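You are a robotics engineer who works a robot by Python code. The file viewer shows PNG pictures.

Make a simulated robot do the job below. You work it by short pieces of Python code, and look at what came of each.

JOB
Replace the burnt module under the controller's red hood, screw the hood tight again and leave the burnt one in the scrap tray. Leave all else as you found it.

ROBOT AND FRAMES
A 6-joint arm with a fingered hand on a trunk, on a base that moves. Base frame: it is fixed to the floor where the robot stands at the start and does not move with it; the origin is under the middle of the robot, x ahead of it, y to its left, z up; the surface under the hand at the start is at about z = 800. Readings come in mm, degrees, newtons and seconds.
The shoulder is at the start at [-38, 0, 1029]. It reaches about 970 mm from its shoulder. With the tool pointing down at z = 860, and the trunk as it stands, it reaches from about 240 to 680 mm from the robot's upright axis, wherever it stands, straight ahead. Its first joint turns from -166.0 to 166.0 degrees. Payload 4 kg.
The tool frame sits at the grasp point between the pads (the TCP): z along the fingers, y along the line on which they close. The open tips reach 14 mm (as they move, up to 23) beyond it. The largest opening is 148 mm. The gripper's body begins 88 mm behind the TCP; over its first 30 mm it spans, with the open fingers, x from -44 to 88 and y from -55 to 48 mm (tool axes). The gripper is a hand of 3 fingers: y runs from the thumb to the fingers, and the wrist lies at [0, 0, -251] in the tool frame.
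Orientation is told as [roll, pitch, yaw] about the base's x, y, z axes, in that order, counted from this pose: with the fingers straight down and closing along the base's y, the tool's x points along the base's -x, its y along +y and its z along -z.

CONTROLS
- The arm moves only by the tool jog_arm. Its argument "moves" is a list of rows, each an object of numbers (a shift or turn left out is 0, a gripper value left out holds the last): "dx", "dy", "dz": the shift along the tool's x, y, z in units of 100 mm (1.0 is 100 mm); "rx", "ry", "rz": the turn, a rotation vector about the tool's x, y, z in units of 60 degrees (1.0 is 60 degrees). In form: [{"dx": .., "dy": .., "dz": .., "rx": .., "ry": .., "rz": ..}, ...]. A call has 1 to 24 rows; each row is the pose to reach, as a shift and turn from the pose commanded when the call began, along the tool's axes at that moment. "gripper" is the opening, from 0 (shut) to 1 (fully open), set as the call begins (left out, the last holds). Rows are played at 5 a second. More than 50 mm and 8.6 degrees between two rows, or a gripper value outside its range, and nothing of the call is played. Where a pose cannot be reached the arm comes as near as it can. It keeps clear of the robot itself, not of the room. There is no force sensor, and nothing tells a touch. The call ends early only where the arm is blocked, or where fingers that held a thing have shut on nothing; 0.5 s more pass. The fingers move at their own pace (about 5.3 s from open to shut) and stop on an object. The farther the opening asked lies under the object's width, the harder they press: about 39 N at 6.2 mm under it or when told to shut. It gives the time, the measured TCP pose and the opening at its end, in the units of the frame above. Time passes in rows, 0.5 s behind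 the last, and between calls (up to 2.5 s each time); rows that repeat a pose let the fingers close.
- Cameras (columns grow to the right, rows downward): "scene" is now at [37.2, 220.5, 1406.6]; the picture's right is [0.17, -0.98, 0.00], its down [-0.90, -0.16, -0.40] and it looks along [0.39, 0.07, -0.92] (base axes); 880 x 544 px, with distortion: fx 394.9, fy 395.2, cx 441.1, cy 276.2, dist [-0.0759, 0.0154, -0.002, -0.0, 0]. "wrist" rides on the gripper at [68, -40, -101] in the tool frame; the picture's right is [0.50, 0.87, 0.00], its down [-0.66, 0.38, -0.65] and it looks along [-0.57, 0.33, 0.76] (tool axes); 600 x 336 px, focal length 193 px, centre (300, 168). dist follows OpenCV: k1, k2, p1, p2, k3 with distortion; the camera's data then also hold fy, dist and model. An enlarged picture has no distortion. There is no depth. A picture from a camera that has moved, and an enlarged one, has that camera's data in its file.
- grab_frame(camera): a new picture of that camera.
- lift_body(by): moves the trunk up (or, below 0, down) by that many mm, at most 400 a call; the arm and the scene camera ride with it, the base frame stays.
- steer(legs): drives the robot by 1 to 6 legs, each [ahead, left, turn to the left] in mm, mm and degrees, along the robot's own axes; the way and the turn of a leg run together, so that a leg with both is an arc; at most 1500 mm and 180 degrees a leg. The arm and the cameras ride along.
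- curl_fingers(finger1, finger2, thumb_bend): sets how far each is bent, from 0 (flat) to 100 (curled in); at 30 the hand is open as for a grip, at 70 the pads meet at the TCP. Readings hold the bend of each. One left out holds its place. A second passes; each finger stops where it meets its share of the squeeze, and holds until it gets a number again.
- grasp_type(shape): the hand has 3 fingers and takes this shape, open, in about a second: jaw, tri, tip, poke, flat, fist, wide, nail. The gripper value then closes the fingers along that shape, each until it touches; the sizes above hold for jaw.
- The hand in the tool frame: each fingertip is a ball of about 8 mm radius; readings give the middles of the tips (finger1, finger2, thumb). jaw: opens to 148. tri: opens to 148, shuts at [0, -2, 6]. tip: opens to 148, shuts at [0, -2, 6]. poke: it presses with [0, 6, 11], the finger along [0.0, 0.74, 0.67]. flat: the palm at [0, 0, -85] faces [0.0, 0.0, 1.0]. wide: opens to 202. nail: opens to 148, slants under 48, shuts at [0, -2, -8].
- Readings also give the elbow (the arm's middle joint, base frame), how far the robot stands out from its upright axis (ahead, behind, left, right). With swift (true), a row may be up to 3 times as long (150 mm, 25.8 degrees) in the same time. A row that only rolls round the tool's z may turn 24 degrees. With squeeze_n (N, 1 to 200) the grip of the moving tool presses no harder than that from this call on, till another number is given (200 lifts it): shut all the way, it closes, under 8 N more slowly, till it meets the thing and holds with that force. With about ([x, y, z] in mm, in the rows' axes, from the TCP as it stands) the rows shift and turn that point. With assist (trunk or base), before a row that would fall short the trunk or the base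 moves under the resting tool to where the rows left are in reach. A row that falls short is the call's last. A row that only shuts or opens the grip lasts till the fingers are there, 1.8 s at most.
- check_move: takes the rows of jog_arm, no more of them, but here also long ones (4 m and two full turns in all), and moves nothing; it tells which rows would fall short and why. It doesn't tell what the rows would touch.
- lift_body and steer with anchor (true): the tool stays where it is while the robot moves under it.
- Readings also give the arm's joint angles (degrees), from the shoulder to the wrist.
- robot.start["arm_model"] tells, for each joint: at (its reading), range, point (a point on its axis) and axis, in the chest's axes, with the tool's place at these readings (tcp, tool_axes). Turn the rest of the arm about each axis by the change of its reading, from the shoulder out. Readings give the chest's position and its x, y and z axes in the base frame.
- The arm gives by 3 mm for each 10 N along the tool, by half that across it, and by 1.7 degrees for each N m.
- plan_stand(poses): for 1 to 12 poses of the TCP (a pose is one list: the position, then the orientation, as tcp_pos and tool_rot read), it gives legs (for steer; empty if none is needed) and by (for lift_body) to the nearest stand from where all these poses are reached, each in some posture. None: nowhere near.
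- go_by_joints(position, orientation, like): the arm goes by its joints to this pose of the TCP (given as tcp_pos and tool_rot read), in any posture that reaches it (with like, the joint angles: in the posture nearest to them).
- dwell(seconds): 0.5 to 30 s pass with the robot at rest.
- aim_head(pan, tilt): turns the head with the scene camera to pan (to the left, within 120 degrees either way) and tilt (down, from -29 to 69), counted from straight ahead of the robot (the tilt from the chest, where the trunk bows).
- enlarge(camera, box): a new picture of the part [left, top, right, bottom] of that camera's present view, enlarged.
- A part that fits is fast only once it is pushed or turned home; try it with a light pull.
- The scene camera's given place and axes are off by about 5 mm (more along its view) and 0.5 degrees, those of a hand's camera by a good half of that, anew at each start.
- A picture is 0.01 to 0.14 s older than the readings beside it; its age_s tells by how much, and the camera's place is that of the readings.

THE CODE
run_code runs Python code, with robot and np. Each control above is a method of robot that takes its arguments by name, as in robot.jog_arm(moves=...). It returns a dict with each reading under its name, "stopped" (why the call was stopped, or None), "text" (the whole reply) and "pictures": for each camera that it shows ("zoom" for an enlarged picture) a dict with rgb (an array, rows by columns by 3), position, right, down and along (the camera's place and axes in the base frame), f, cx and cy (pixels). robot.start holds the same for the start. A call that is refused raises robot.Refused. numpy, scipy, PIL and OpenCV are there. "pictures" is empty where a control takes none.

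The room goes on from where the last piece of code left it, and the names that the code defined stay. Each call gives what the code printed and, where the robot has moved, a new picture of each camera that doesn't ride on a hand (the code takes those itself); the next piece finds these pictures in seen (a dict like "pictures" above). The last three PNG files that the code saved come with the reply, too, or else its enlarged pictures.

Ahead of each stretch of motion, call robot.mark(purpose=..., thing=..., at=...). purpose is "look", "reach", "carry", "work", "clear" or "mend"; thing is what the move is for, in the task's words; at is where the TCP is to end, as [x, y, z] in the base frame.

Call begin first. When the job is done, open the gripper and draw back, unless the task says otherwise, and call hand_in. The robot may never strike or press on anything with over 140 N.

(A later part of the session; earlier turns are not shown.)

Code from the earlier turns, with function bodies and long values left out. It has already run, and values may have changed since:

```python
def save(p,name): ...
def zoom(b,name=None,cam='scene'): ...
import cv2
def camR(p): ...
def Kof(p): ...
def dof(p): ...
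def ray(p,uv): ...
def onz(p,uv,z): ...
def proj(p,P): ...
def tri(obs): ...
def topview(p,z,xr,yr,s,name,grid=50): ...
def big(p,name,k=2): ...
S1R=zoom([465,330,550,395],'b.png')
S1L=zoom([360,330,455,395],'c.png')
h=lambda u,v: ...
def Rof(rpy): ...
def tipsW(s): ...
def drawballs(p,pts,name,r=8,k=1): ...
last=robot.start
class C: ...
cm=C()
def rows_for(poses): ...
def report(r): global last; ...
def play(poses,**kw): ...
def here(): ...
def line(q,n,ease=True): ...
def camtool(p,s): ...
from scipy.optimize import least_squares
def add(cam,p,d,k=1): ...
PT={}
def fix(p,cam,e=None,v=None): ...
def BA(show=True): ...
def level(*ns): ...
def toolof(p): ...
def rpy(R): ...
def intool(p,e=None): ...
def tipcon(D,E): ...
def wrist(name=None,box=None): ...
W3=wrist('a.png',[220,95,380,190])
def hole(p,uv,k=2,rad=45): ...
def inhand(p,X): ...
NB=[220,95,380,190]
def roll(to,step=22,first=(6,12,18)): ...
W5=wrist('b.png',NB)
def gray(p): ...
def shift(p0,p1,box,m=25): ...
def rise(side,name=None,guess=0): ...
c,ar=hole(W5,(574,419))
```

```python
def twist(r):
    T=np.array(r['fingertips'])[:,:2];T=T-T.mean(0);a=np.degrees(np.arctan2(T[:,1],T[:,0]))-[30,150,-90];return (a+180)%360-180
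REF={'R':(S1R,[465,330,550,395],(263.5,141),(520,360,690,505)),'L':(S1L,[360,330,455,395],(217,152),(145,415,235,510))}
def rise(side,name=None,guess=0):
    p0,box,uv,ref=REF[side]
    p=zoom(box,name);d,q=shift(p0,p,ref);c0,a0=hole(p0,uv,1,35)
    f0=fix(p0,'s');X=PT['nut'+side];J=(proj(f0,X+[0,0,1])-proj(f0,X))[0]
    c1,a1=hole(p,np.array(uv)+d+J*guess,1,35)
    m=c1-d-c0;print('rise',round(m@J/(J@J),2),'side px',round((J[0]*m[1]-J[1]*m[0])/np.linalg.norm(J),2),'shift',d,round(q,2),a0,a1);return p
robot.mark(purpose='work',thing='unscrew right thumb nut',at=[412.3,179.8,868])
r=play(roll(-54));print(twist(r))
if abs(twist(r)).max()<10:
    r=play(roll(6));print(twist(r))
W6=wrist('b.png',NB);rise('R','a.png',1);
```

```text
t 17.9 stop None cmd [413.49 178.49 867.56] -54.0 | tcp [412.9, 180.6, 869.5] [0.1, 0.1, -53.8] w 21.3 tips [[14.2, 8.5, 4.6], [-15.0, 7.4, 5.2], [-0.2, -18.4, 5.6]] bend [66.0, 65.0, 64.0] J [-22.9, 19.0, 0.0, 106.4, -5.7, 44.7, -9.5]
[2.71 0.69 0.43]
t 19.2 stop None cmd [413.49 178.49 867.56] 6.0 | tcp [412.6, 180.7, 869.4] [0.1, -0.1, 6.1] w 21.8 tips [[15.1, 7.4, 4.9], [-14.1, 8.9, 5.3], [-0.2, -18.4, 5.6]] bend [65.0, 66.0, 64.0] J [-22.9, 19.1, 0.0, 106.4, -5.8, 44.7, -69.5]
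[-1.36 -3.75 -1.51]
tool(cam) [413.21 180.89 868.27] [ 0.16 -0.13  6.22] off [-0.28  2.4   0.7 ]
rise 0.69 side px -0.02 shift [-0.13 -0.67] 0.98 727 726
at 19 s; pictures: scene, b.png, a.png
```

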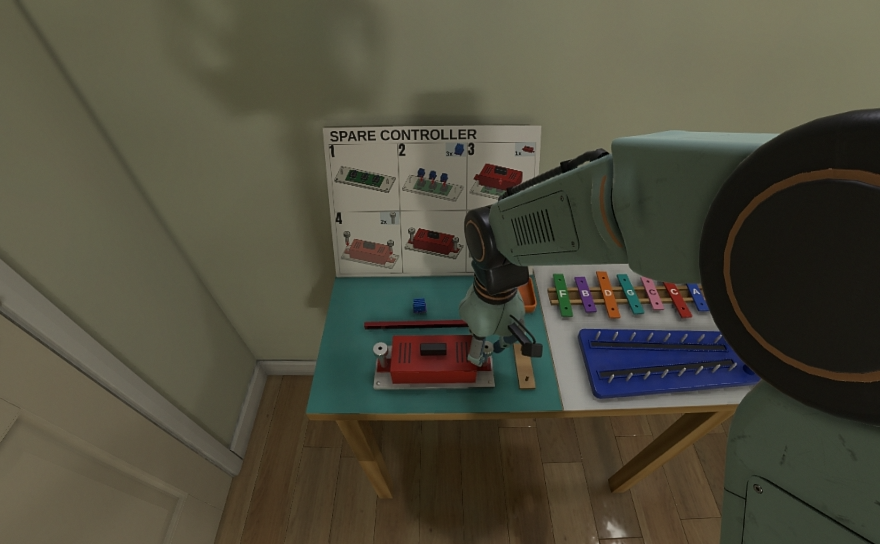

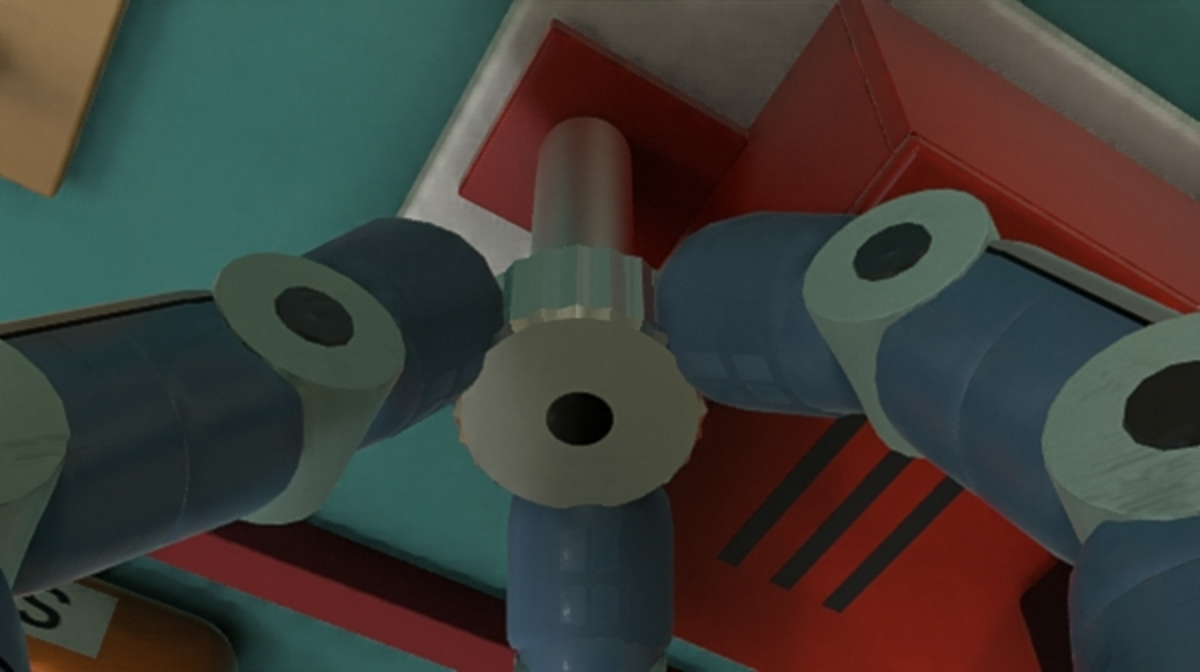

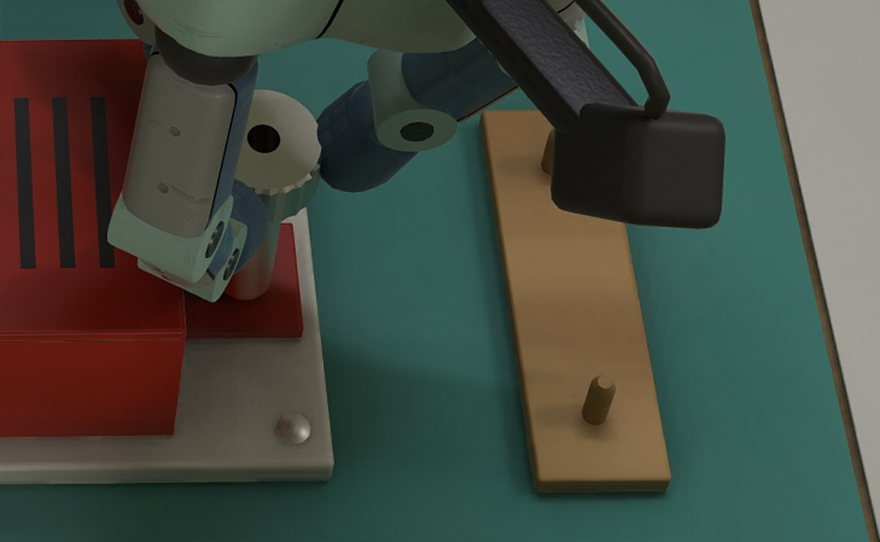

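```python
add('w',W6,{'tabFR':(556,24),'tabBR':(459,193),'woodBL':(52,196)},2)
add('w',W5,{'pegN_top':(393,603),'pegF_top':(769,606),'woodFL':(305,477),'woodBL':(860,481),'woodFR':(324,602),'woodBR':(839,605)},2)
r=play(roll(102));print(twist(r))
r=play([here()+[0,0,1.5,0],here()+[0,0,3,0]])
W7=wrist('b.png',NB);rise('R','a.png',1);
```

```text
t 20.8 stop None cmd [413.49 178.49 867.56] 102.0 | tcp [410.9, 179.4, 867.8] [0.1, 0.2, 102.2] w 21.2 tips [[14.4, 8.2, 4.9], [-14.6, 9.0, 5.5], [-0.2, -17.0, 5.0]] bend [65.0, 65.0, 64.0] J [-22.9, 19.1, 0.0, 106.3, -6.0, 45.0, -165.2]
[-0.77 -1.7  -0.22]
t 21.5 stop None cmd [413.49 178.49 870.56] 102.0 | tcp [410.5, 180.2, 869.4] [0.2, 0.1, 102.2] w 21.2 tips [[14.3, 8.7, 5.0], [-14.9, 9.0, 5.7], [-0.2, -17.0, 5.0]] bend [65.0, 65.0, 64.0] J [-22.9, 19.0, 0.0, 106.3, -6.0, 45.2, -165.4]
tool(cam) [412.66 179.49 868.96] [  0.22   0.16 102.26] off [-0.82  1.   -1.6 ]
rise 1.0 side px -0.21 shift [-0.56  0.47] 0.99 727 726
at 22 s; pictures: scene, b.png, a.png
```

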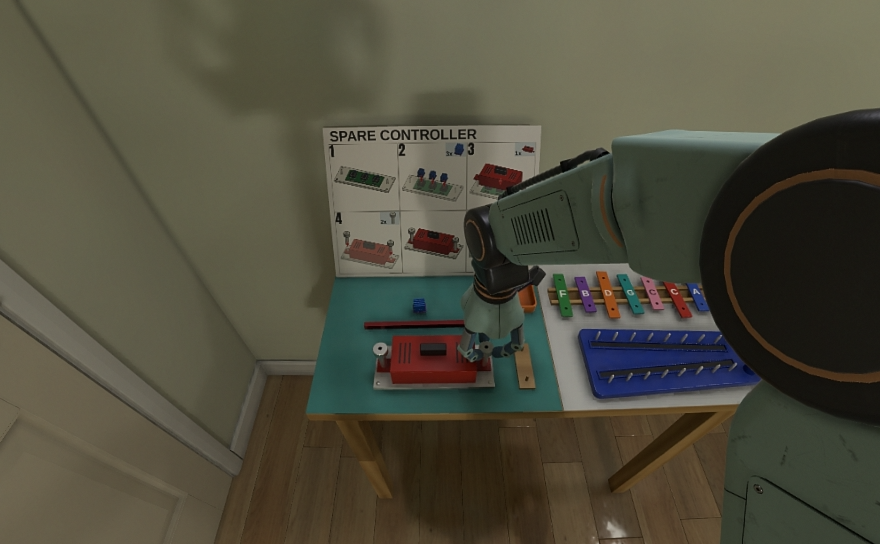

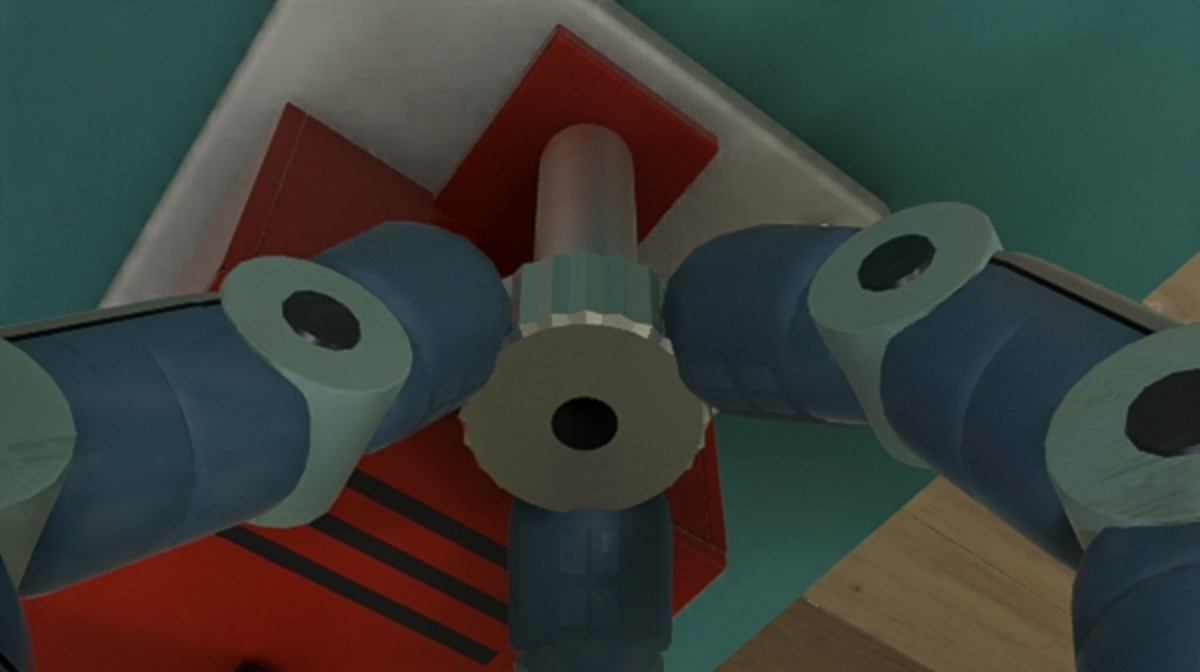

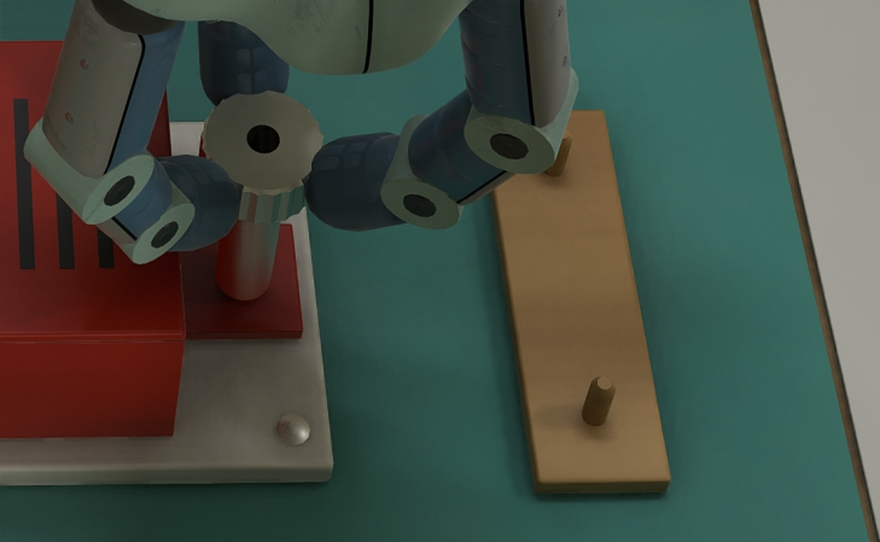

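```python
add('w',W7,{'tabBR':(560,29),'tabFR':(718,151),'hoodBRb':(289,102)},2)
def at(x=None,y=None,z=None,yaw=None):
    q=here()
    for i,v in enumerate((x,y,z,yaw)):
        if v is not None:q[i]=v
    return q
r=play([at(z=868.7)]*2+[at(z=868.7,yaw=q[3]) for q in roll(-234,23.5)],gripper=0.23)
r=play([here()],gripper=0,squeeze_n=12);print(twist(r));rise('R',None,1)
r=play([at(z=871.7)]+[at(z=871.7,yaw=q[3]) for q in roll(-126)]);print(twist(r));rise('R','a.png',2);
```

```text
t 25.5 stop None cmd [413.49 178.49 868.7 ] -234.0 | tcp [412.0, 178.5, 869.3] [0.0, -0.3, 125.9] w 34.7 tips [[21.9, 12.8, 5.5], [-21.7, 11.2, 5.9], [0.1, -24.9, 6.2]] bend [61.0, 61.0, 60.0] J [-22.7, 18.9, 0.0, 106.3, -5.4, 45.0, 170.3]
t 27.0 stop None cmd [413.49 178.49 868.7 ] -234.0 | tcp [411.2, 179.4, 869.9] [-0.1, -0.2, 126.3] w 22.5 tips [[14.4, 9.2, 4.5], [-15.2, 9.2, 4.8], [0.5, -17.1, 4.8]] bend [65.0, 65.0, 64.0] J [-22.8, 18.9, 0.0, 106.3, -5.5, 44.9, 170.0]
[ 1.16 -0.14  1.96]
rise 0.96 side px 0.09 shift [0.33 0.4 ] 0.99 727 709
t 29.1 stop None cmd [413.49 178.49 871.7 ] -126.0 | tcp [412.4, 180.0, 869.7] [-0.1, -0.1, -125.6] w 21.5 tips [[14.3, 8.3, 5.4], [-16.0, 9.7, 4.8], [0.5, -17.1, 4.8]] bend [66.0, 65.0, 64.0] J [-23.0, 18.9, 0.0, 106.2, -5.9, 45.3, 62.5]
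[-1.44 -1.07  2.96]
rise 1.26 side px -0.08 shift [0.28 0.44] 0.99 727 739
at 29 s; pictures: scene, a.png
```

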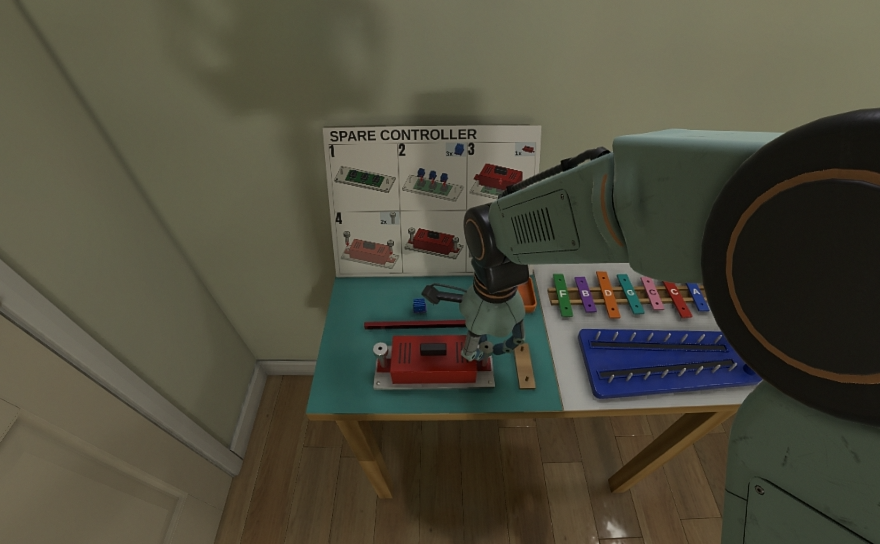

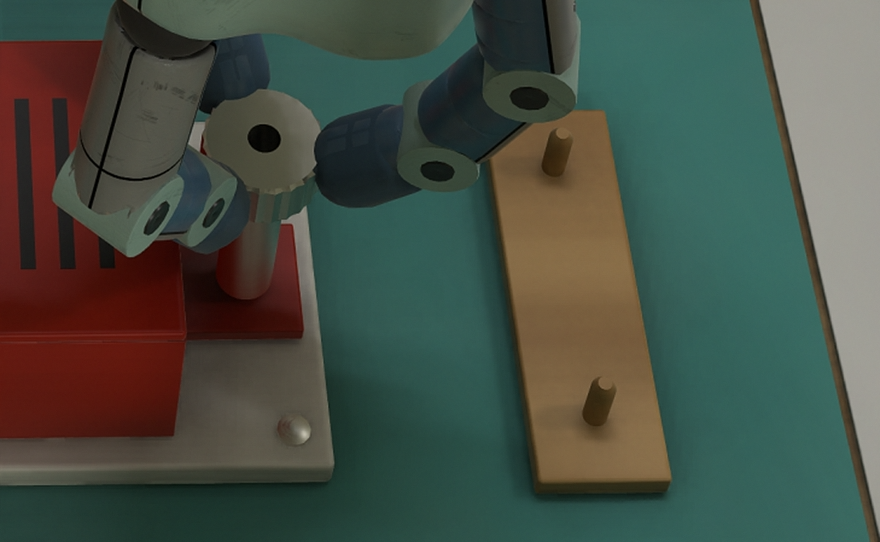

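```python
def rise(side,name=None,guess=0):
    p0,box,uv,ref=REF[side]
    p=zoom(box,name);d,q=shift(p0,p,ref);c0,a0=hole(p0,uv,1,35)
    f0=fix(p0,'s');X=PT['nut'+side];J=(proj(f0,X+[0,0,1])-proj(f0,X))[0]
    c1,a1=hole(p,np.array(uv)+d+J*guess,1,35)
    m=c1-d-c0;v=m@J/(J@J);print('rise',round(v,2),'side px',round((J[0]*m[1]-J[1]*m[0])/np.linalg.norm(J),2),'shift',d,round(q,2),a0,a1);return v
r=play(roll(-12));print(twist(r));v=rise('R','a.png',2)
if v<2.1 and abs(twist(r)).max()<10:
    r=play(roll(102));print(twist(r));v=rise('R','a.png',2.5)
```

```text
t 30.9 stop None cmd [413.49 178.49 871.7 ] -12.0 | tcp [412.2, 179.5, 870.1] [-0.2, 0.2, -11.6] w 20.9 tips [[15.8, 7.9, 6.4], [-14.4, 8.8, 4.7], [0.0, -17.8, 5.5]] bend [65.0, 65.0, 64.0] J [-22.9, 18.9, 0.0, 106.1, -5.8, 45.6, -51.8]
[-1.67 -1.66 -1.53]
rise 1.56 side px -0.05 shift [0.33 0.15] 0.99 727 728
t 32.7 stop None cmd [413.49 178.49 871.7 ] 102.0 | tcp [412.1, 179.8, 872.8] [-0.1, 0.0, 102.1] w 21.5 tips [[15.1, 9.0, 5.5], [-15.2, 8.9, 5.5], [-0.5, -17.4, 5.4]] bend [65.0, 65.0, 64.0] J [-22.9, 18.7, 0.0, 106.4, -5.9, 45.1, -165.4]
[-0.   -0.21 -0.98]
rise 1.95 side px -0.17 shift [0.31 0.84] 0.99 727 735
at 33 s; pictures: scene, a.png
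```

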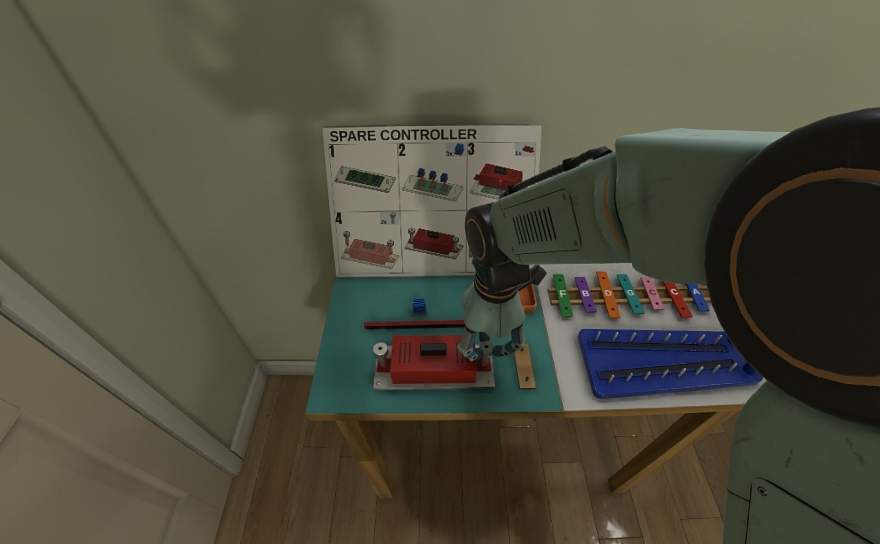

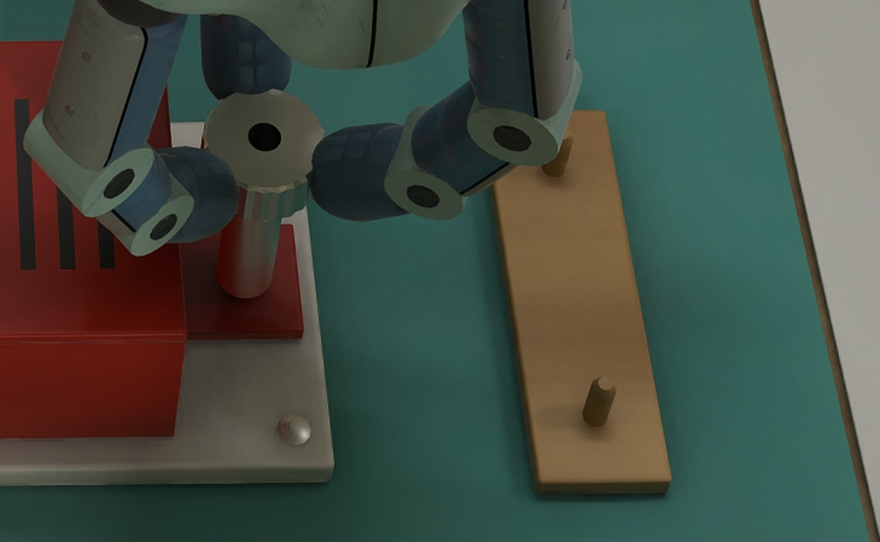

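```python
r=play([here(),at(z=870.5),at(z=869.5)]+[at(z=869.5,yaw=q[3]) for q in roll(-234,23.5)],gripper=0.23)
r=play([here()],gripper=0,squeeze_n=12);print(twist(r));v0=rise('R',None,2)
r=play([at(z=872)]+[at(z=872,yaw=q[3]) for q in roll(-126)]);print(twist(r));v=rise('R','a.png',3);
```

```text
t 37.6 stop None cmd [413.49 178.49 869.5 ] -234.0 | tcp [413.6, 179.1, 871.4] [0.0, -0.1, 125.7] w 33.5 tips [[22.4, 13.0, 5.7], [-22.4, 12.6, 5.3], [-0.5, -24.9, 6.6]] bend [61.0, 61.0, 61.0] J [-22.9, 18.9, 0.0, 106.2, -5.8, 45.2, 170.9]
t 38.9 stop None cmd [413.49 178.49 869.5 ] -234.0 | tcp [413.5, 179.5, 871.0] [0.0, 0.0, 126.1] w 19.6 tips [[15.3, 8.9, 6.0], [-16.1, 9.3, 6.1], [-0.8, -16.0, 6.3]] bend [65.0, 64.0, 65.0] J [-22.9, 19.0, 0.0, 106.2, -5.8, 45.1, 170.6]
[-2.72  1.18 -0.91]
rise 1.87 side px -0.13 shift [0.58 0.52] 0.99 727 725
t 40.9 stop None cmd [413.49 178.49 872.  ] -126.0 | tcp [411.9, 180.9, 869.5] [-0.1, -0.3, -125.8] w 19.3 tips [[15.0, 8.1, 5.4], [-16.3, 8.5, 6.4], [0.0, -17.2, 6.1]] bend [65.0, 65.0, 65.0] J [-23.0, 18.9, 0.0, 106.1, -6.0, 45.6, 62.8]
[-1.73  1.26  1.46]
rise 2.26 side px 0.15 shift [1.21 0.12] 0.99 727 735
at 41 s; pictures: scene, a.png
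```

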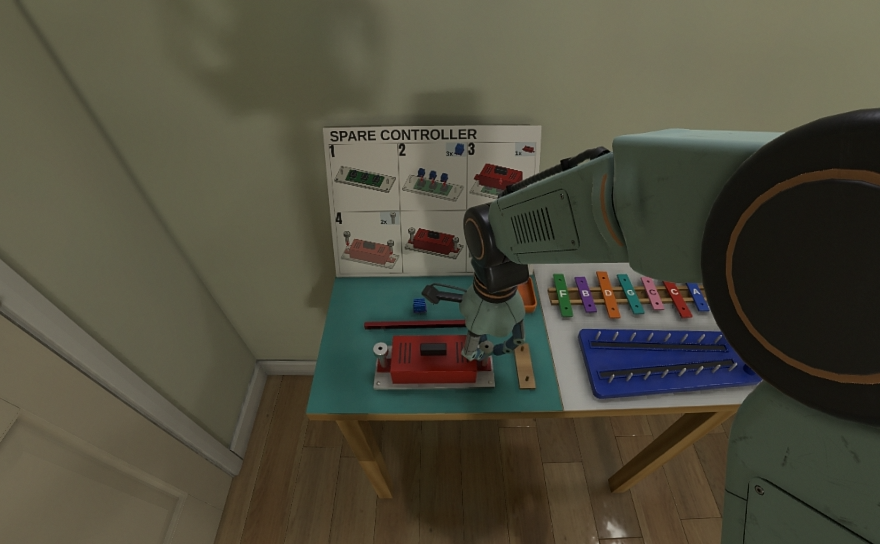

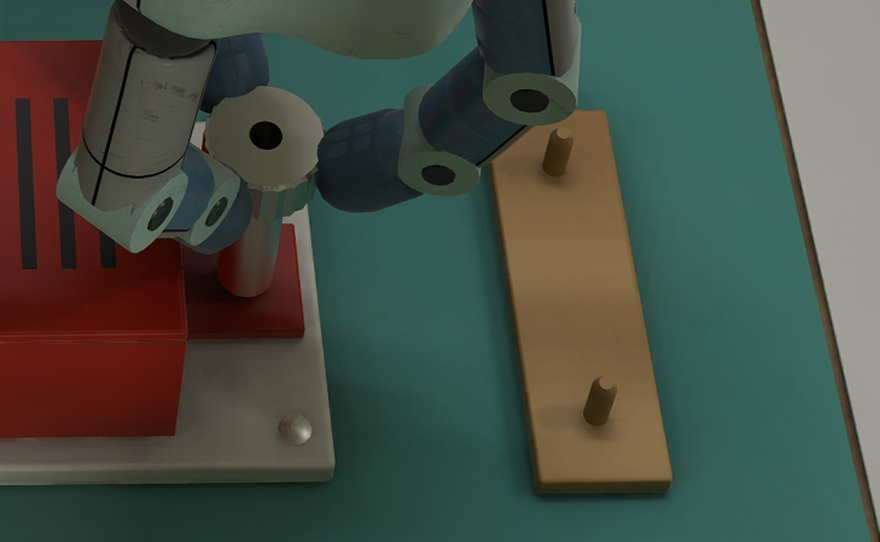

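```python
r=play(roll(-12));print(twist(r));v=rise('R','a.png',3)
if v<2.9 and abs(twist(r)).max()<10:
    r=play(roll(102));print(twist(r));v=rise('R','a.png',3.5)
```

```text
t 42.8 stop None cmd [413.49 178.49 872.  ] -12.0 | tcp [411.8, 178.5, 871.6] [-0.3, 0.1, -11.8] w 18.7 tips [[16.6, 8.1, 5.7], [-15.1, 8.0, 6.3], [0.0, -17.2, 6.1]] bend [65.0, 65.0, 65.0] J [-22.9, 18.8, 0.0, 106.2, -6.0, 45.4, -51.6]
[-2.26  1.79 -1.7 ]
rise 2.54 side px -0.24 shift [-0.48  0.26] 0.99 727 728
t 44.6 stop None cmd [413.49 178.49 872.  ] 102.0 | tcp [412.6, 179.6, 872.1] [0.2, -0.3, 102.0] w 18.6 tips [[15.8, 9.2, 6.2], [-16.1, 9.1, 5.6], [0.9, -16.5, 5.9]] bend [65.0, 65.0, 65.0] J [-22.8, 18.9, 0.0, 106.0, -5.5, 45.5, -165.8]
[-1.13  2.46  2.34]
rise 2.91 side px -0.15 shift [0.61 0.87] 0.99 727 732
at 45 s; pictures: scene, a.png
```

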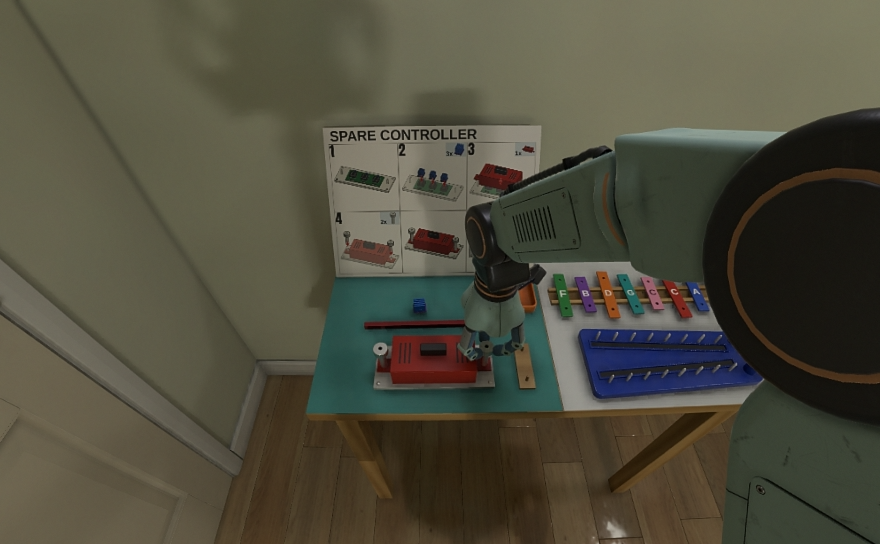

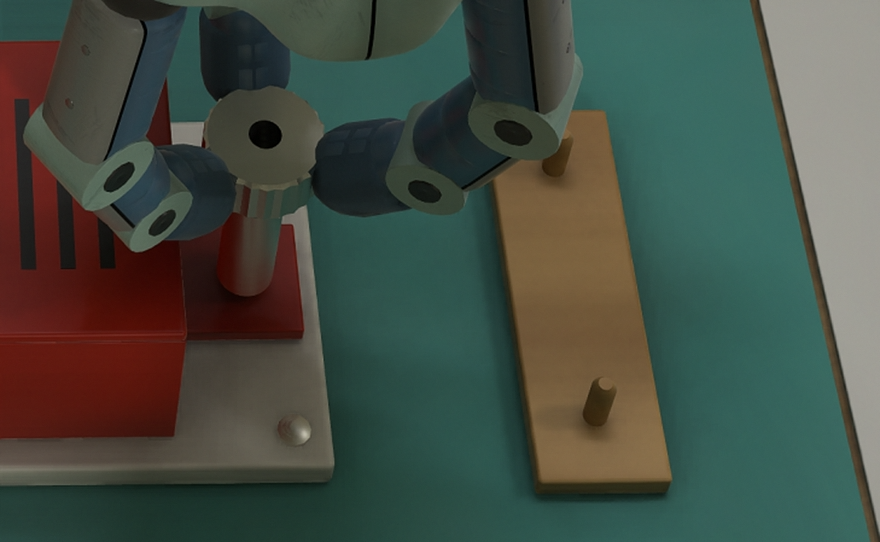

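```python
def unstroke(side,v,z0,lo,hi):
    z=z0+v
    r=play([here(),at(z=z)]+[at(z=z,yaw=q[3]) for q in roll(lo,23.5)],gripper=0.23)
    r=play([here()],gripper=0,squeeze_n=12);print(twist(r))
    if r['stopped'] or not 17<r['width']<25: return 'odd',v
    r=play([at(z=z+2.5)]+[at(z=z+2.5,yaw=q[3]) for q in roll(lo+96)]);print(twist(r));v1=rise(side,'a.png',v+1)
    if r['stopped'] or abs(twist(r)).max()>10: return 'odd',v1
    if abs(v1-v-0.27)>0.35: return 'free?',v1
    r=play(roll(hi));print(twist(r));v2=rise(side,'a.png',v1+1)
    if r['stopped'] or abs(twist(r)).max()>10: return 'odd',v2
    if abs(v2-v1-0.67)>0.3: return 'free?',v2
    return 'on',v2
for i in range(2):
    s,v=unstroke('R',v,867.2,-234,102);print(s,v)
    if s!='on':break
```

```text
t 49.3 stop None cmd [413.49 178.49 870.11] -234.0 | tcp [412.5, 179.5, 871.6] [0.1, -0.1, 125.7] w 33.7 tips [[20.9, 12.4, 6.7], [-22.1, 13.5, 6.0], [0.2, -24.9, 6.2]] bend [61.0, 61.0, 61.0] J [-22.8, 18.9, 0.0, 106.1, -5.7, 45.4, 170.7]
t 50.6 stop None cmd [413.49 178.49 870.11] -234.0 | tcp [412.0, 180.1, 869.5] [0.2, -0.1, 126.0] w 20.3 tips [[16.2, 9.2, 5.4], [-16.3, 8.8, 5.4], [-0.3, -17.5, 4.8]] bend [65.0, 65.0, 65.0] J [-22.9, 19.0, 0.0, 106.1, -5.7, 45.3, 170.5]
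[-1.05  1.9  -0.54]
t 52.5 stop None cmd [413.49 178.49 872.61] -138.0 | tcp [410.8, 179.1, 871.8] [0.1, -0.3, -137.9] w 20.3 tips [[15.1, 9.0, 4.2], [-16.0, 8.7, 5.6], [-0.3, -17.5, 4.8]] bend [65.0, 64.0, 64.0] J [-23.1, 19.0, 0.0, 105.9, -6.1, 45.8, 74.9]
[-0.04  1.04  0.33]
rise 3.21 side px -0.07 shift [0.39 0.23] 1.0 727 728
t 55.6 stop None cmd [413.49 178.49 872.61] 102.0 | tcp [411.2, 179.9, 873.2] [0.2, -0.1, 102.3] w 19.3 tips [[15.0, 9.6, 5.8], [-15.3, 9.5, 6.2], [-0.3, -17.5, 4.8]] bend [65.0, 65.0, 65.0] J [-22.9, 18.7, 0.0, 106.1, -5.7, 45.6, -165.7]
[ 0.82 -0.7  -0.32]
rise 3.86 side px -0.34 shift [0.28 0.96] 0.99 727 727
on 3.8598888713881907
t 60.3 stop None cmd [413.49 178.49 871.06] -234.0 | tcp [412.2, 179.0, 871.7] [-0.1, -0.3, 125.9] w 34.7 tips [[21.5, 13.4, 5.7], [-22.2, 13.3, 6.1], [-0.1, -25.4, 6.3]] bend [61.0, 61.0, 61.0] J [-22.7, 18.7, 0.0, 106.2, -5.5, 45.5, 170.3]
t 61.6 stop None cmd [413.49 178.49 871.06] -234.0 | tcp [412.6, 179.1, 871.7] [0.0, -0.2, 126.2] w 20.3 tips [[14.6, 8.3, 6.2], [-16.0, 9.7, 5.1], [0.2, -16.9, 5.8]] bend [65.0, 64.0, 65.0] J [-22.7, 18.8, 0.0, 106.1, -5.5, 45.4, 170.1]
[-2.13 -0.89  1.99]
t 63.5 stop None cmd [413.49 178.49 873.56] -138.0 | tcp [413.0, 179.5, 872.4] [0.0, 0.1, -137.9] w 19.8 tips [[14.5, 7.8, 6.2], [-15.3, 8.9, 5.0], [0.2, -16.9, 5.8]] bend [66.0, 65.0, 65.0] J [-22.9, 18.6, 0.0, 106.2, -5.7, 45.4, 74.5]
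[-1.85 -0.7   1.36]
rise 4.09 side px 0.22 shift [1.8  0.85] 1.0 727 742
t 66.4 stop None cmd [413.49 178.49 873.56] 102.0 | tcp [412.0, 179.0, 875.6] [0.3, 0.0, 102.2] w 21.6 tips [[15.0, 8.0, 4.9], [-15.3, 8.9, 5.0], [0.9, -16.6, 4.3]] bend [66.0, 65.0, 64.0] J [-22.9, 18.6, 0.0, 105.7, -5.7, 46.1, -165.7]
[-1.91  0.41  2.4 ]
rise 8.44 side px -6.59 shift [0.44 0.55] 0.99 727 722
free? 8.437423384964186
at 66 s; pictures: scene, a.png
```

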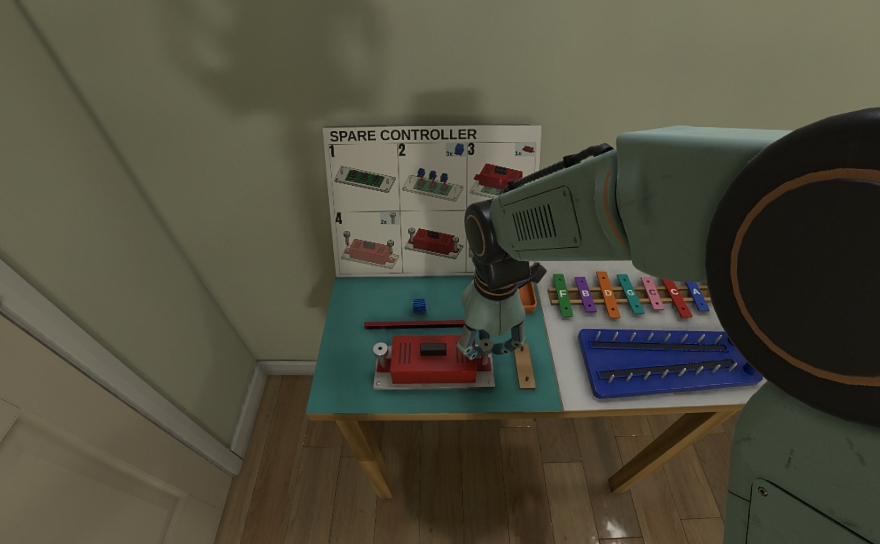

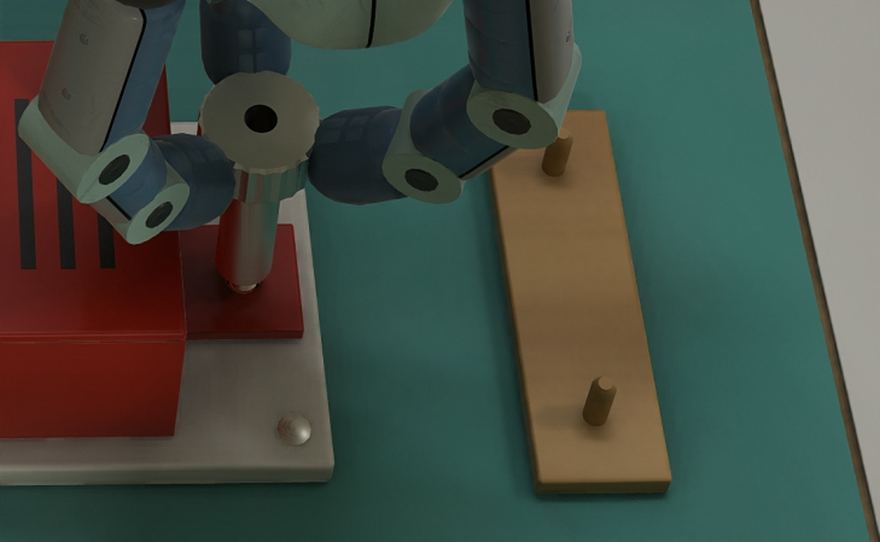

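```python
W8=wrist('a.png',NB)
BA()
robot.mark(purpose='carry',thing='right thumb nut to the far peg of the rest',at=[449.1,111,863])
r=play([at(z=z) for z in (877,882,888,894,898)])
W9=wrist('b.png',NB);S9=zoom([465,330,550,395],'c.png')
```

```text
tool(cam) [414.73 179.44 875.31] [  0.13   0.06 102.21] off [1.24 0.95 1.76]
cal [[ 1.22  1.95 -5.09 -0.02  0.08  0.11]
 [-2.49 -2.97  0.49 -0.23 -0.35  0.14]] sd [[0.38 0.43 0.74 0.11 0.11 0.12]
 [1.8  1.7  1.63 0.13 0.15 0.14]] rms 0.5457358910927705
s [  37.2  220.5 1406.6] [ 0.04 -0.07 -0.04 -0.02 -0.    0.  ]
s [  58.6  217.1 1429.5] [-0.04  0.08  0.04  0.02  0.    0.  ]
w [ 317.2 -130.9 1175.6] [-0.08  0.23  0.38  0.05  0.01 -0.04]
w [349.3 133.9 969.1] [-0.17 -0.34 -0.49 -0.02  0.02 -0.01]
w [ 396.6  190.3 1102. ] [-0.29  0.01  0.01 -0.01  0.02 -0.07]
w [404.9 258.  969.8] [ 0.69 -0.19 -0.41  0.01 -0.02  0.03]
w [466.1 121.4 970.1] [-0.3   0.04  0.21  0.01  0.01  0.03]
w [ 482.8  141.1 1028.7] [ 0.42  0.27 -0.17  0.04 -0.01  0.02]
w [484.5 148.2 968.9] [-0.04 -0.11  0.45 -0.   -0.    0.03]
hoodBR [444.95 200.11 850.41] [0.39 0.4  0.86]
hoodBRb [444.96 200.65 807.21] [0.41 0.49 1.15]
mBL [534.55 321.04 826.24] [0.71 0.69 0.99]
mBR [538.53 299.46 826.23] [0.68 0.64 0.99]
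mFL [516.96 317.49 826.23] [0.67 0.67 0.99]
mFR [521.03 296.37 826.25] [0.64 0.62 0.99]
mpBR [540.45 297.9  808.05] [0.69 0.66 1.07]
mpFR [519.85 293.82 808.27] [0.64 0.62 1.04]
nutL [394.67 355.03 866.52] [0.71 0.67 0.79]
nutR [412.2  179.9  866.52] [0.35 0.32 0.79]
pegF_top [449.   111.08 819.3 ] [0.37 0.35 0.85]
pegN_top [389.4  105.25 819.3 ] [0.35 0.34 0.85]
rivBR [446.91 175.2  808.15] [0.39 0.36 0.91]
rivFL [360.16 359.45 808.15] [0.74 0.7  0.91]
rivFR [379.24 168.46 808.15] [0.36 0.34 0.91]
tabBR [426.14 169.09 810.99] [0.35 0.32 0.87]
tabFR [400.55 166.79 811.01] [0.34 0.32 0.87]
woodBL [462.23 126.13 804.96] [0.38 0.35 0.87]
woodBR [464.92  98.77 805.01] [0.39 0.38 0.88]
woodFL [373.55 117.53 804.97] [0.36 0.35 0.87]
woodFR [376.04  90.06 804.99] [0.37 0.36 0.87]
t 67.7 stop None cmd [413.49 178.49 898.  ] 102.0 | tcp [411.1, 180.8, 898.3] [0.2, 0.1, 102.0] w 21.6 tips [[15.0, 8.0, 4.9], [-15.3, 8.9, 5.0], [0.9, -16.6, 4.3]] bend [66.0, 65.0, 64.0] J [-23.3, 16.4, 0.0, 104.8, -5.5, 49.3, -165.5]
tool(cam) [413.84 180.92 898.96] [  0.26   0.01 102.06] off [0.35 2.43 0.96]
at 68 s; pictures: scene, a.png, b.png, c.png
```

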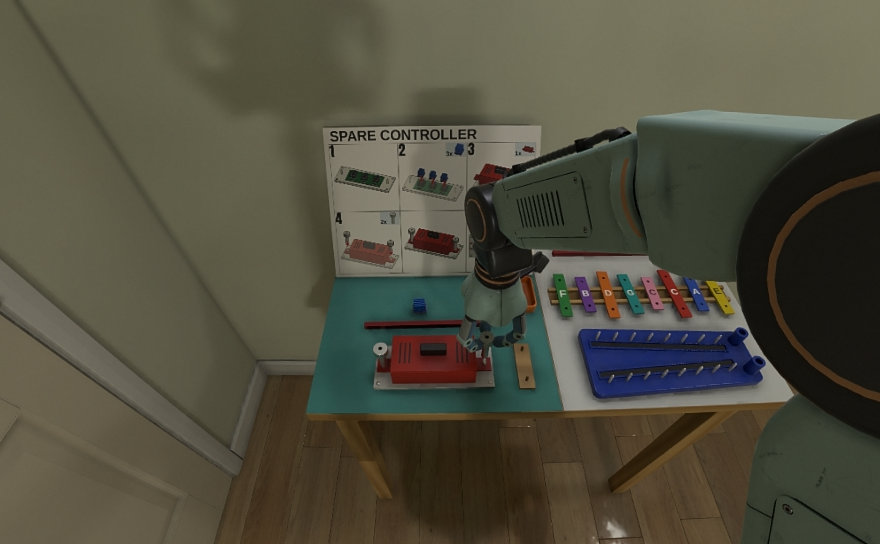

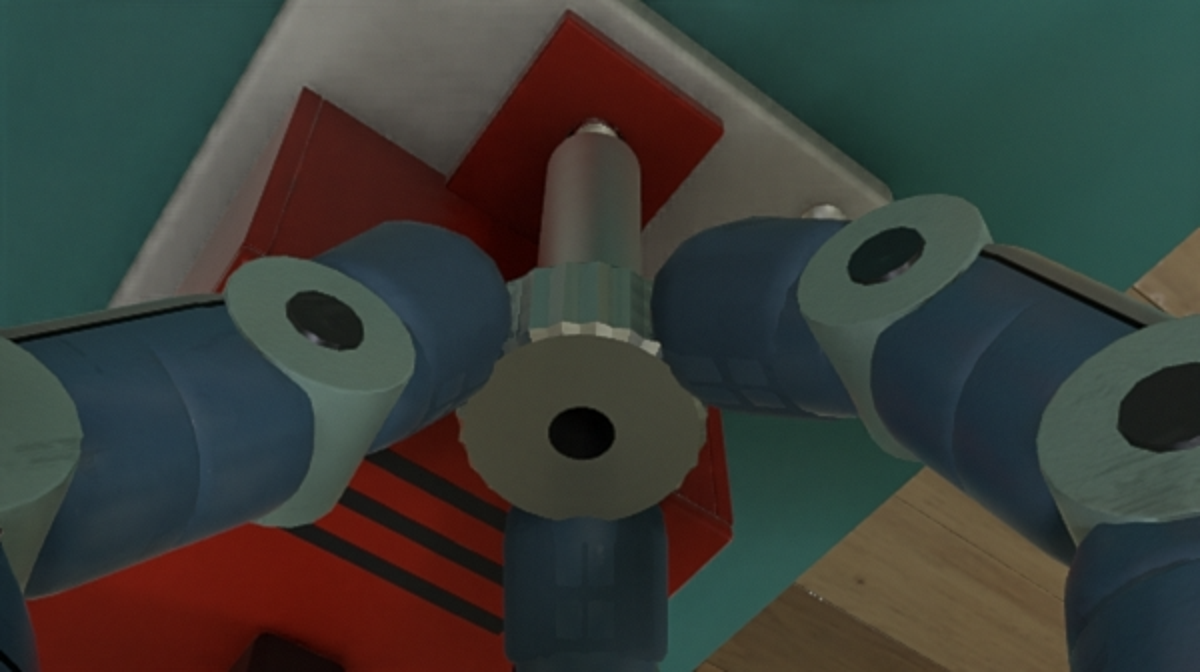

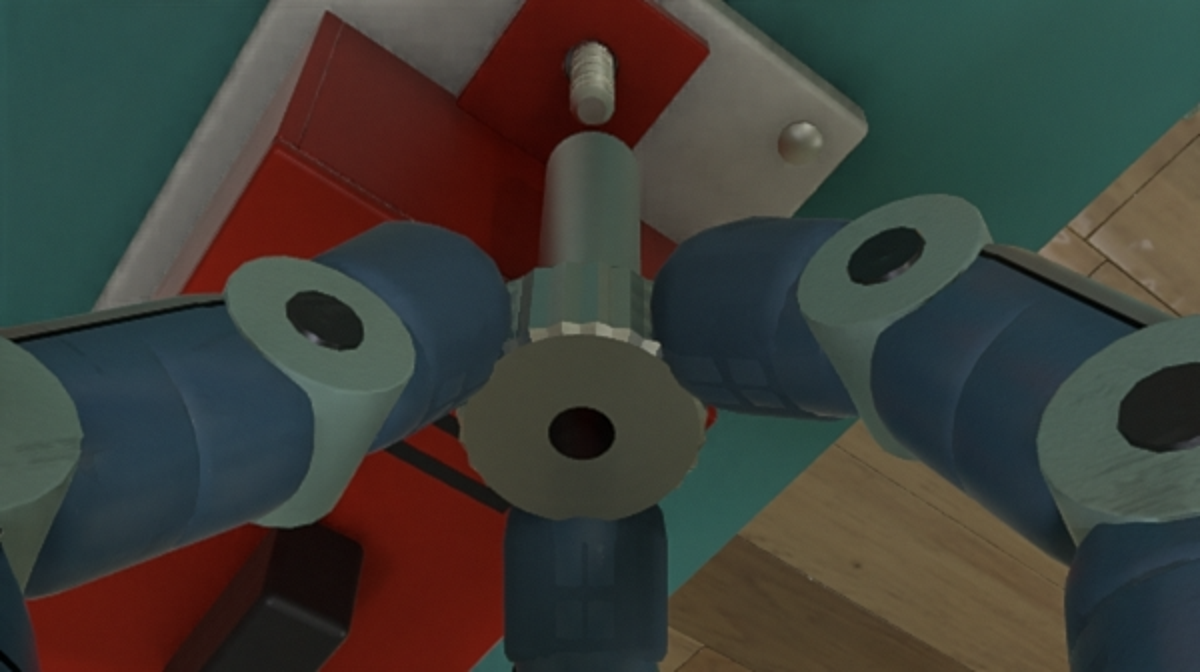

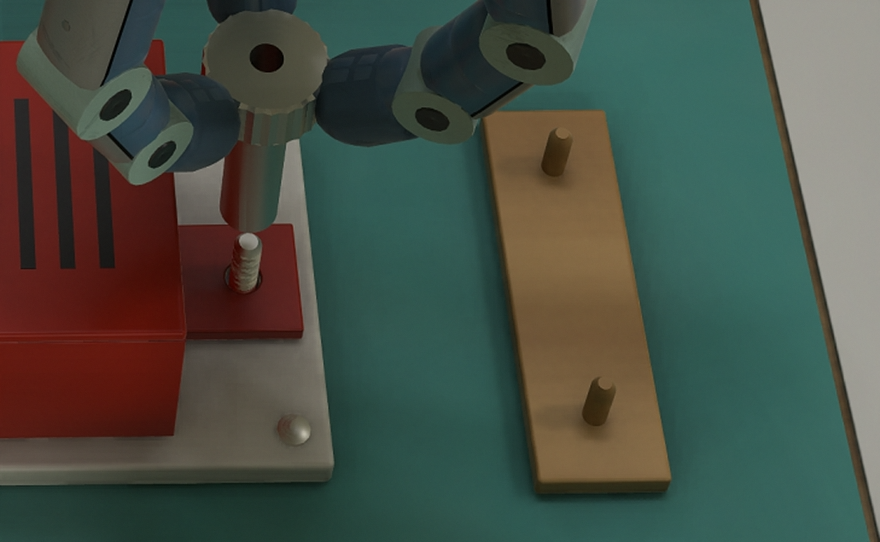

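```python
def nutinhand(p,top,apex,ztop,k=2):
    t=intool(p);c,ar=hole(p,top,k);A=onz(t,c,ztop);B=onz(t,(np.array(apex)+.5)/k-.5,ztop+55.5);d=B-t['position'];d[2]=0;B=B+6.1*d/np.linalg.norm(d);return A,B
print('seated',nutinhand(W3,(589,419),(594,121),1.8))
def loc(p,feats,k=2,cam='w'):
    X=np.array([PT[n] for n in feats]);UV=np.array([(np.array(v,float)+.5)/k-.5 for v in feats.values()])
    sv=np.array([.7]*3+[.08]*3)
    f=lambda v:np.concatenate([((proj(fix(p,cam,None,v),X)-UV)/.6).ravel(),v/sv])
    s=least_squares(f,np.zeros(6),x_scale=sv,diff_step=None);q=fix(p,cam,None,s.x)
    if cam=='w':
        t=intool(p);R=camR(q)@camR(t).T;P=q['position']-R@t['position'];q['toolP'],q['toolR']=P,R
        print('loc',s.x,'res',np.abs(s.fun[:-6]).max().round(2),'tool',P,rpy(R),'off',P-cm.P)
    else: print('loc',s.x,'res',np.abs(s.fun[:-6]).max().round(2))
    return q
q=loc(W9,{'rivFR':(799.5,143),'tabFR':(709,52),'hoodBRb':(326,11)})
qs=loc(S9,{'rivFR':(294,429.5),'pegN_top':(604.5,383.5),'pegF_top':(561.5,134.5),'tabFR':(304,331)},1,'s')
top=tri([(q,hole(W9,(582,433))[0]),(qs,hole(S9,(266,58),1,35)[0])]);print('nut top',top,q['toolR'].T@(top[0]-q['toolP']))
print('stud top',tri([(q,h(592.5,108)),(qs,(248.5,241))]))
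zt=(q['toolR'].T@(top[0]-q['toolP']))[2]
A,B=nutinhand(W9,(582,433),(594,131),zt);print(A,B,'bottom world',q['toolP']+q['toolR']@B)
bot=q['toolP']+q['toolR']@B
tgt=cm.P+(PT['pegF_top']+[0,0,7]-bot);print(tgt)
a=here();rows=[]
for s in np.arange(1,8)/7:
    e=3*s*s-2*s**3;rows.append([*(a[:2]+(tgt[:2]-a[:2])*e),a[2]+(tgt[2]-a[2])*e**2,102])
r=play(rows)
W10=wrist('b.png',[235,70,365,185]);S10=zoom([485,315,570,395],'c.png')
```

```text
seated (array([0.28, 0.17, 1.8 ]), array([ 0.05,  0.77, 57.3 ]))
loc [-1.27 -0.44 -0.26 -0.02  0.05  0.03] res 0.84 tool [412.46 180.41 898.72] [  0.31   0.02 102.09] off [-1.03  1.92  0.72]
loc [-0.23  0.26  0.28  0.02 -0.   -0.01] res 1.04
nut top (array([411.98, 181.68, 897.36]), [0.04, 0.04]) [-1.34  0.2   1.36]
stud top (array([412.29, 179.64, 826.38]), [0.22, 0.22])
[-1.3   0.22  1.36] [-0.94  1.34 56.86] bottom world [410.66 180.97 841.87]
[451.83 108.61 882.43]
t 69.2 stop None cmd [451.83 108.61 882.43] 102.0 | tcp [442.4, 124.4, 889.7] [-0.1, 0.9, 101.5] w 21.6 tips [[15.0, 8.0, 4.9], [-15.3, 8.9, 5.0], [0.9, -16.6, 4.3]] bend [66.0, 65.0, 64.0] J [-16.0, 18.2, 0.0, 102.8, -5.1, 48.8, -172.4]
tool(cam) [443.6  125.3  889.58] [ -0.13   0.96 101.51] off [-8.23 16.7   7.15]
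at 69 s; pictures: scene, b.png, c.png
```

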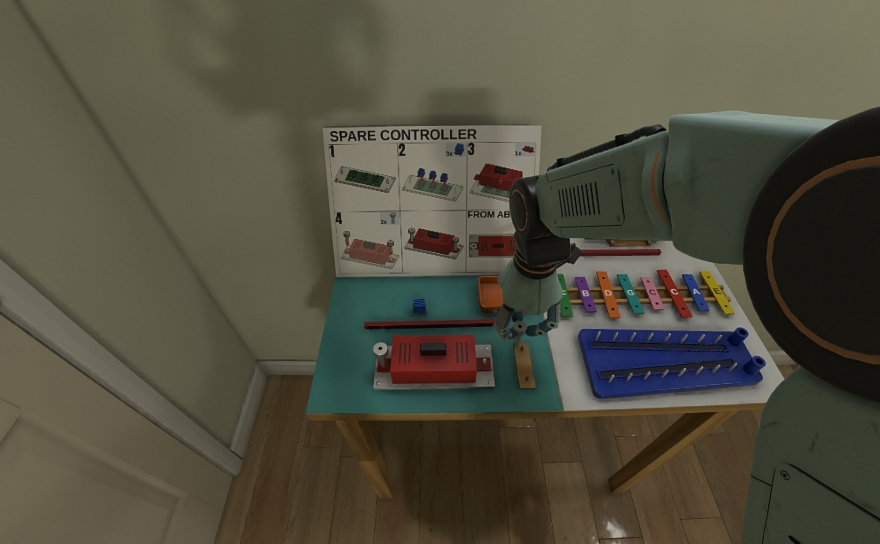

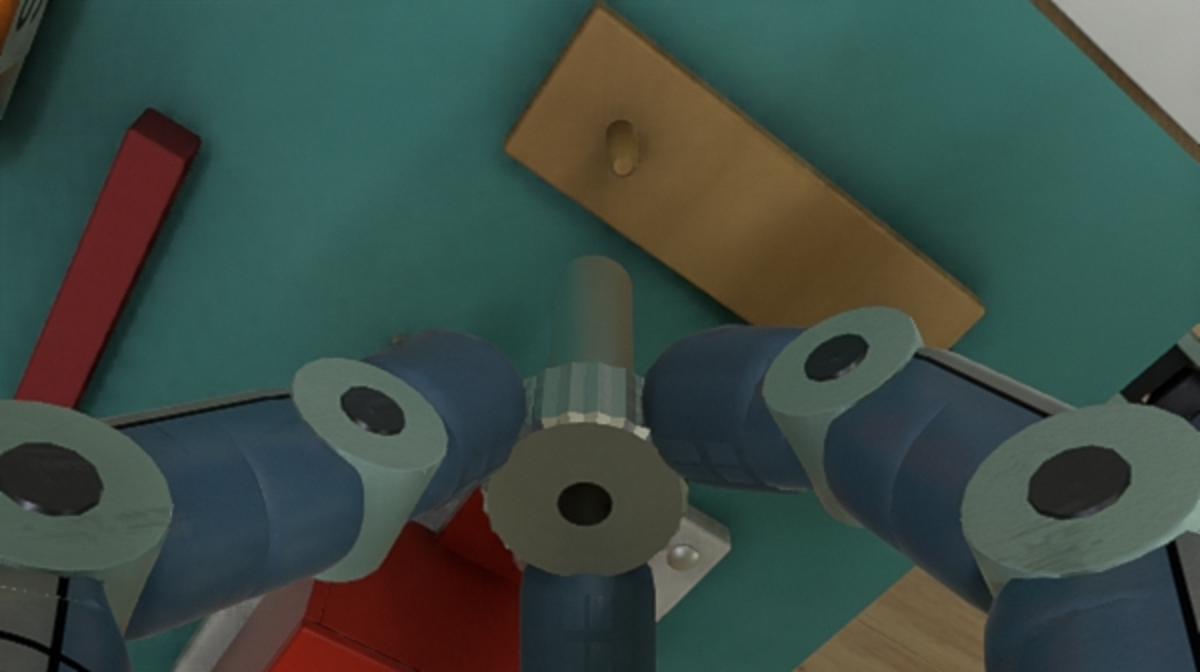

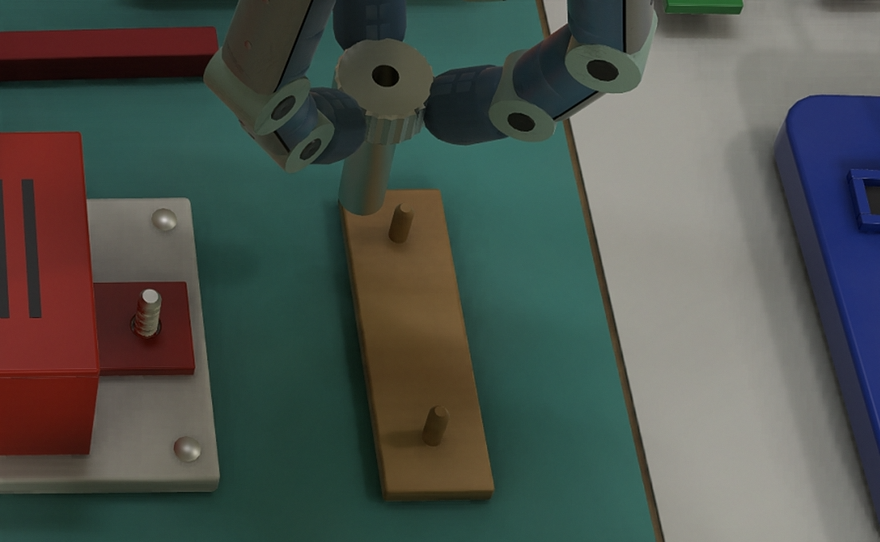

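```python
print(last['text']);print([k for k in last]);print(np.array(rows))
print(robot.check_move(moves=[dict(dx=0)]))
```

```text
clock: 69.2
tcp_pos: [442.4, 124.4, 889.7]
tool_rot: [-0.1, 0.9, 101.5]
width: 21.6
shape: jaw
bend: [66.0, 65.0, 64.0]
fingertips: [[15.0, 8.0, 4.9], [-15.3, 8.9, 5.0], [0.9, -16.6, 4.3]]
joint angles: [-16.0, 18.2, 0.0, 102.8, -5.1, 48.8, -172.4]
elbow: [170.4, 40.2, 1339.2]
out of reach, approached as far as the arm can: row 6 (row 6: joint 6 at its end (1 is at the shoulder); short by 14.0 mm and 1.0 degrees)
joints allow a turn about the tool's z of: [340.0, 0.0]
trunk travel left (down, up): [-180.0, 137.0]
robot x, y, heading: [2.5, 1.1, 0.1]
stands out: [517.0, 312.0, 332.0, 260.0]
chest position: [-68.6, -0.1, 1034.9]
chest axes: [[0.9826, 0.0, -0.1859], [0.0, 1.0, -0.0001], [0.1859, 0.0001, 0.9826]]
head pan, tilt: [5.0, 48.0]
['stopped', 'text', 'clock', 'tcp_pos', 'tool_rot', 'width', 'shape', 'bend', 'fingertips', 'joint angles', 'elbow', 'out of reach, approached as far as the arm can', "joints allow a turn about the tool's z of", 'trunk travel left (down, up)', 'robot x, y, heading', 'stands out', 'chest position', 'chest axes', 'head pan, tilt', 'pictures']
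[[415.61 174.62 897.95 102.  ]
 [421.09 164.64 897.39 102.  ]
 [428.58 150.98 895.59 102.  ]
 [436.74 136.11 892.27 102.  ]
 [444.23 122.46 887.99 102.  ]
 [449.7  112.48 884.1  102.  ]
 [451.83 108.61 882.43 102.  ]]
{'stopped': None, 'text': 'every row is in reach\nfingertips at the last pose, as now bent (base frame): [[438.0, 110.0, 884.0], [430.0, 140.0, 884.0], [459.0, 129.0, 884.0]]', 'every row is in reach': '', 'fingertips at the last pose, as now bent (base frame)': [[438.0, 110.0, 884.0], [430.0, 140.0, 884.0], [459.0, 129.0, 884.0]], 'pictures': {}}
at 69 s; pictures: scene
```

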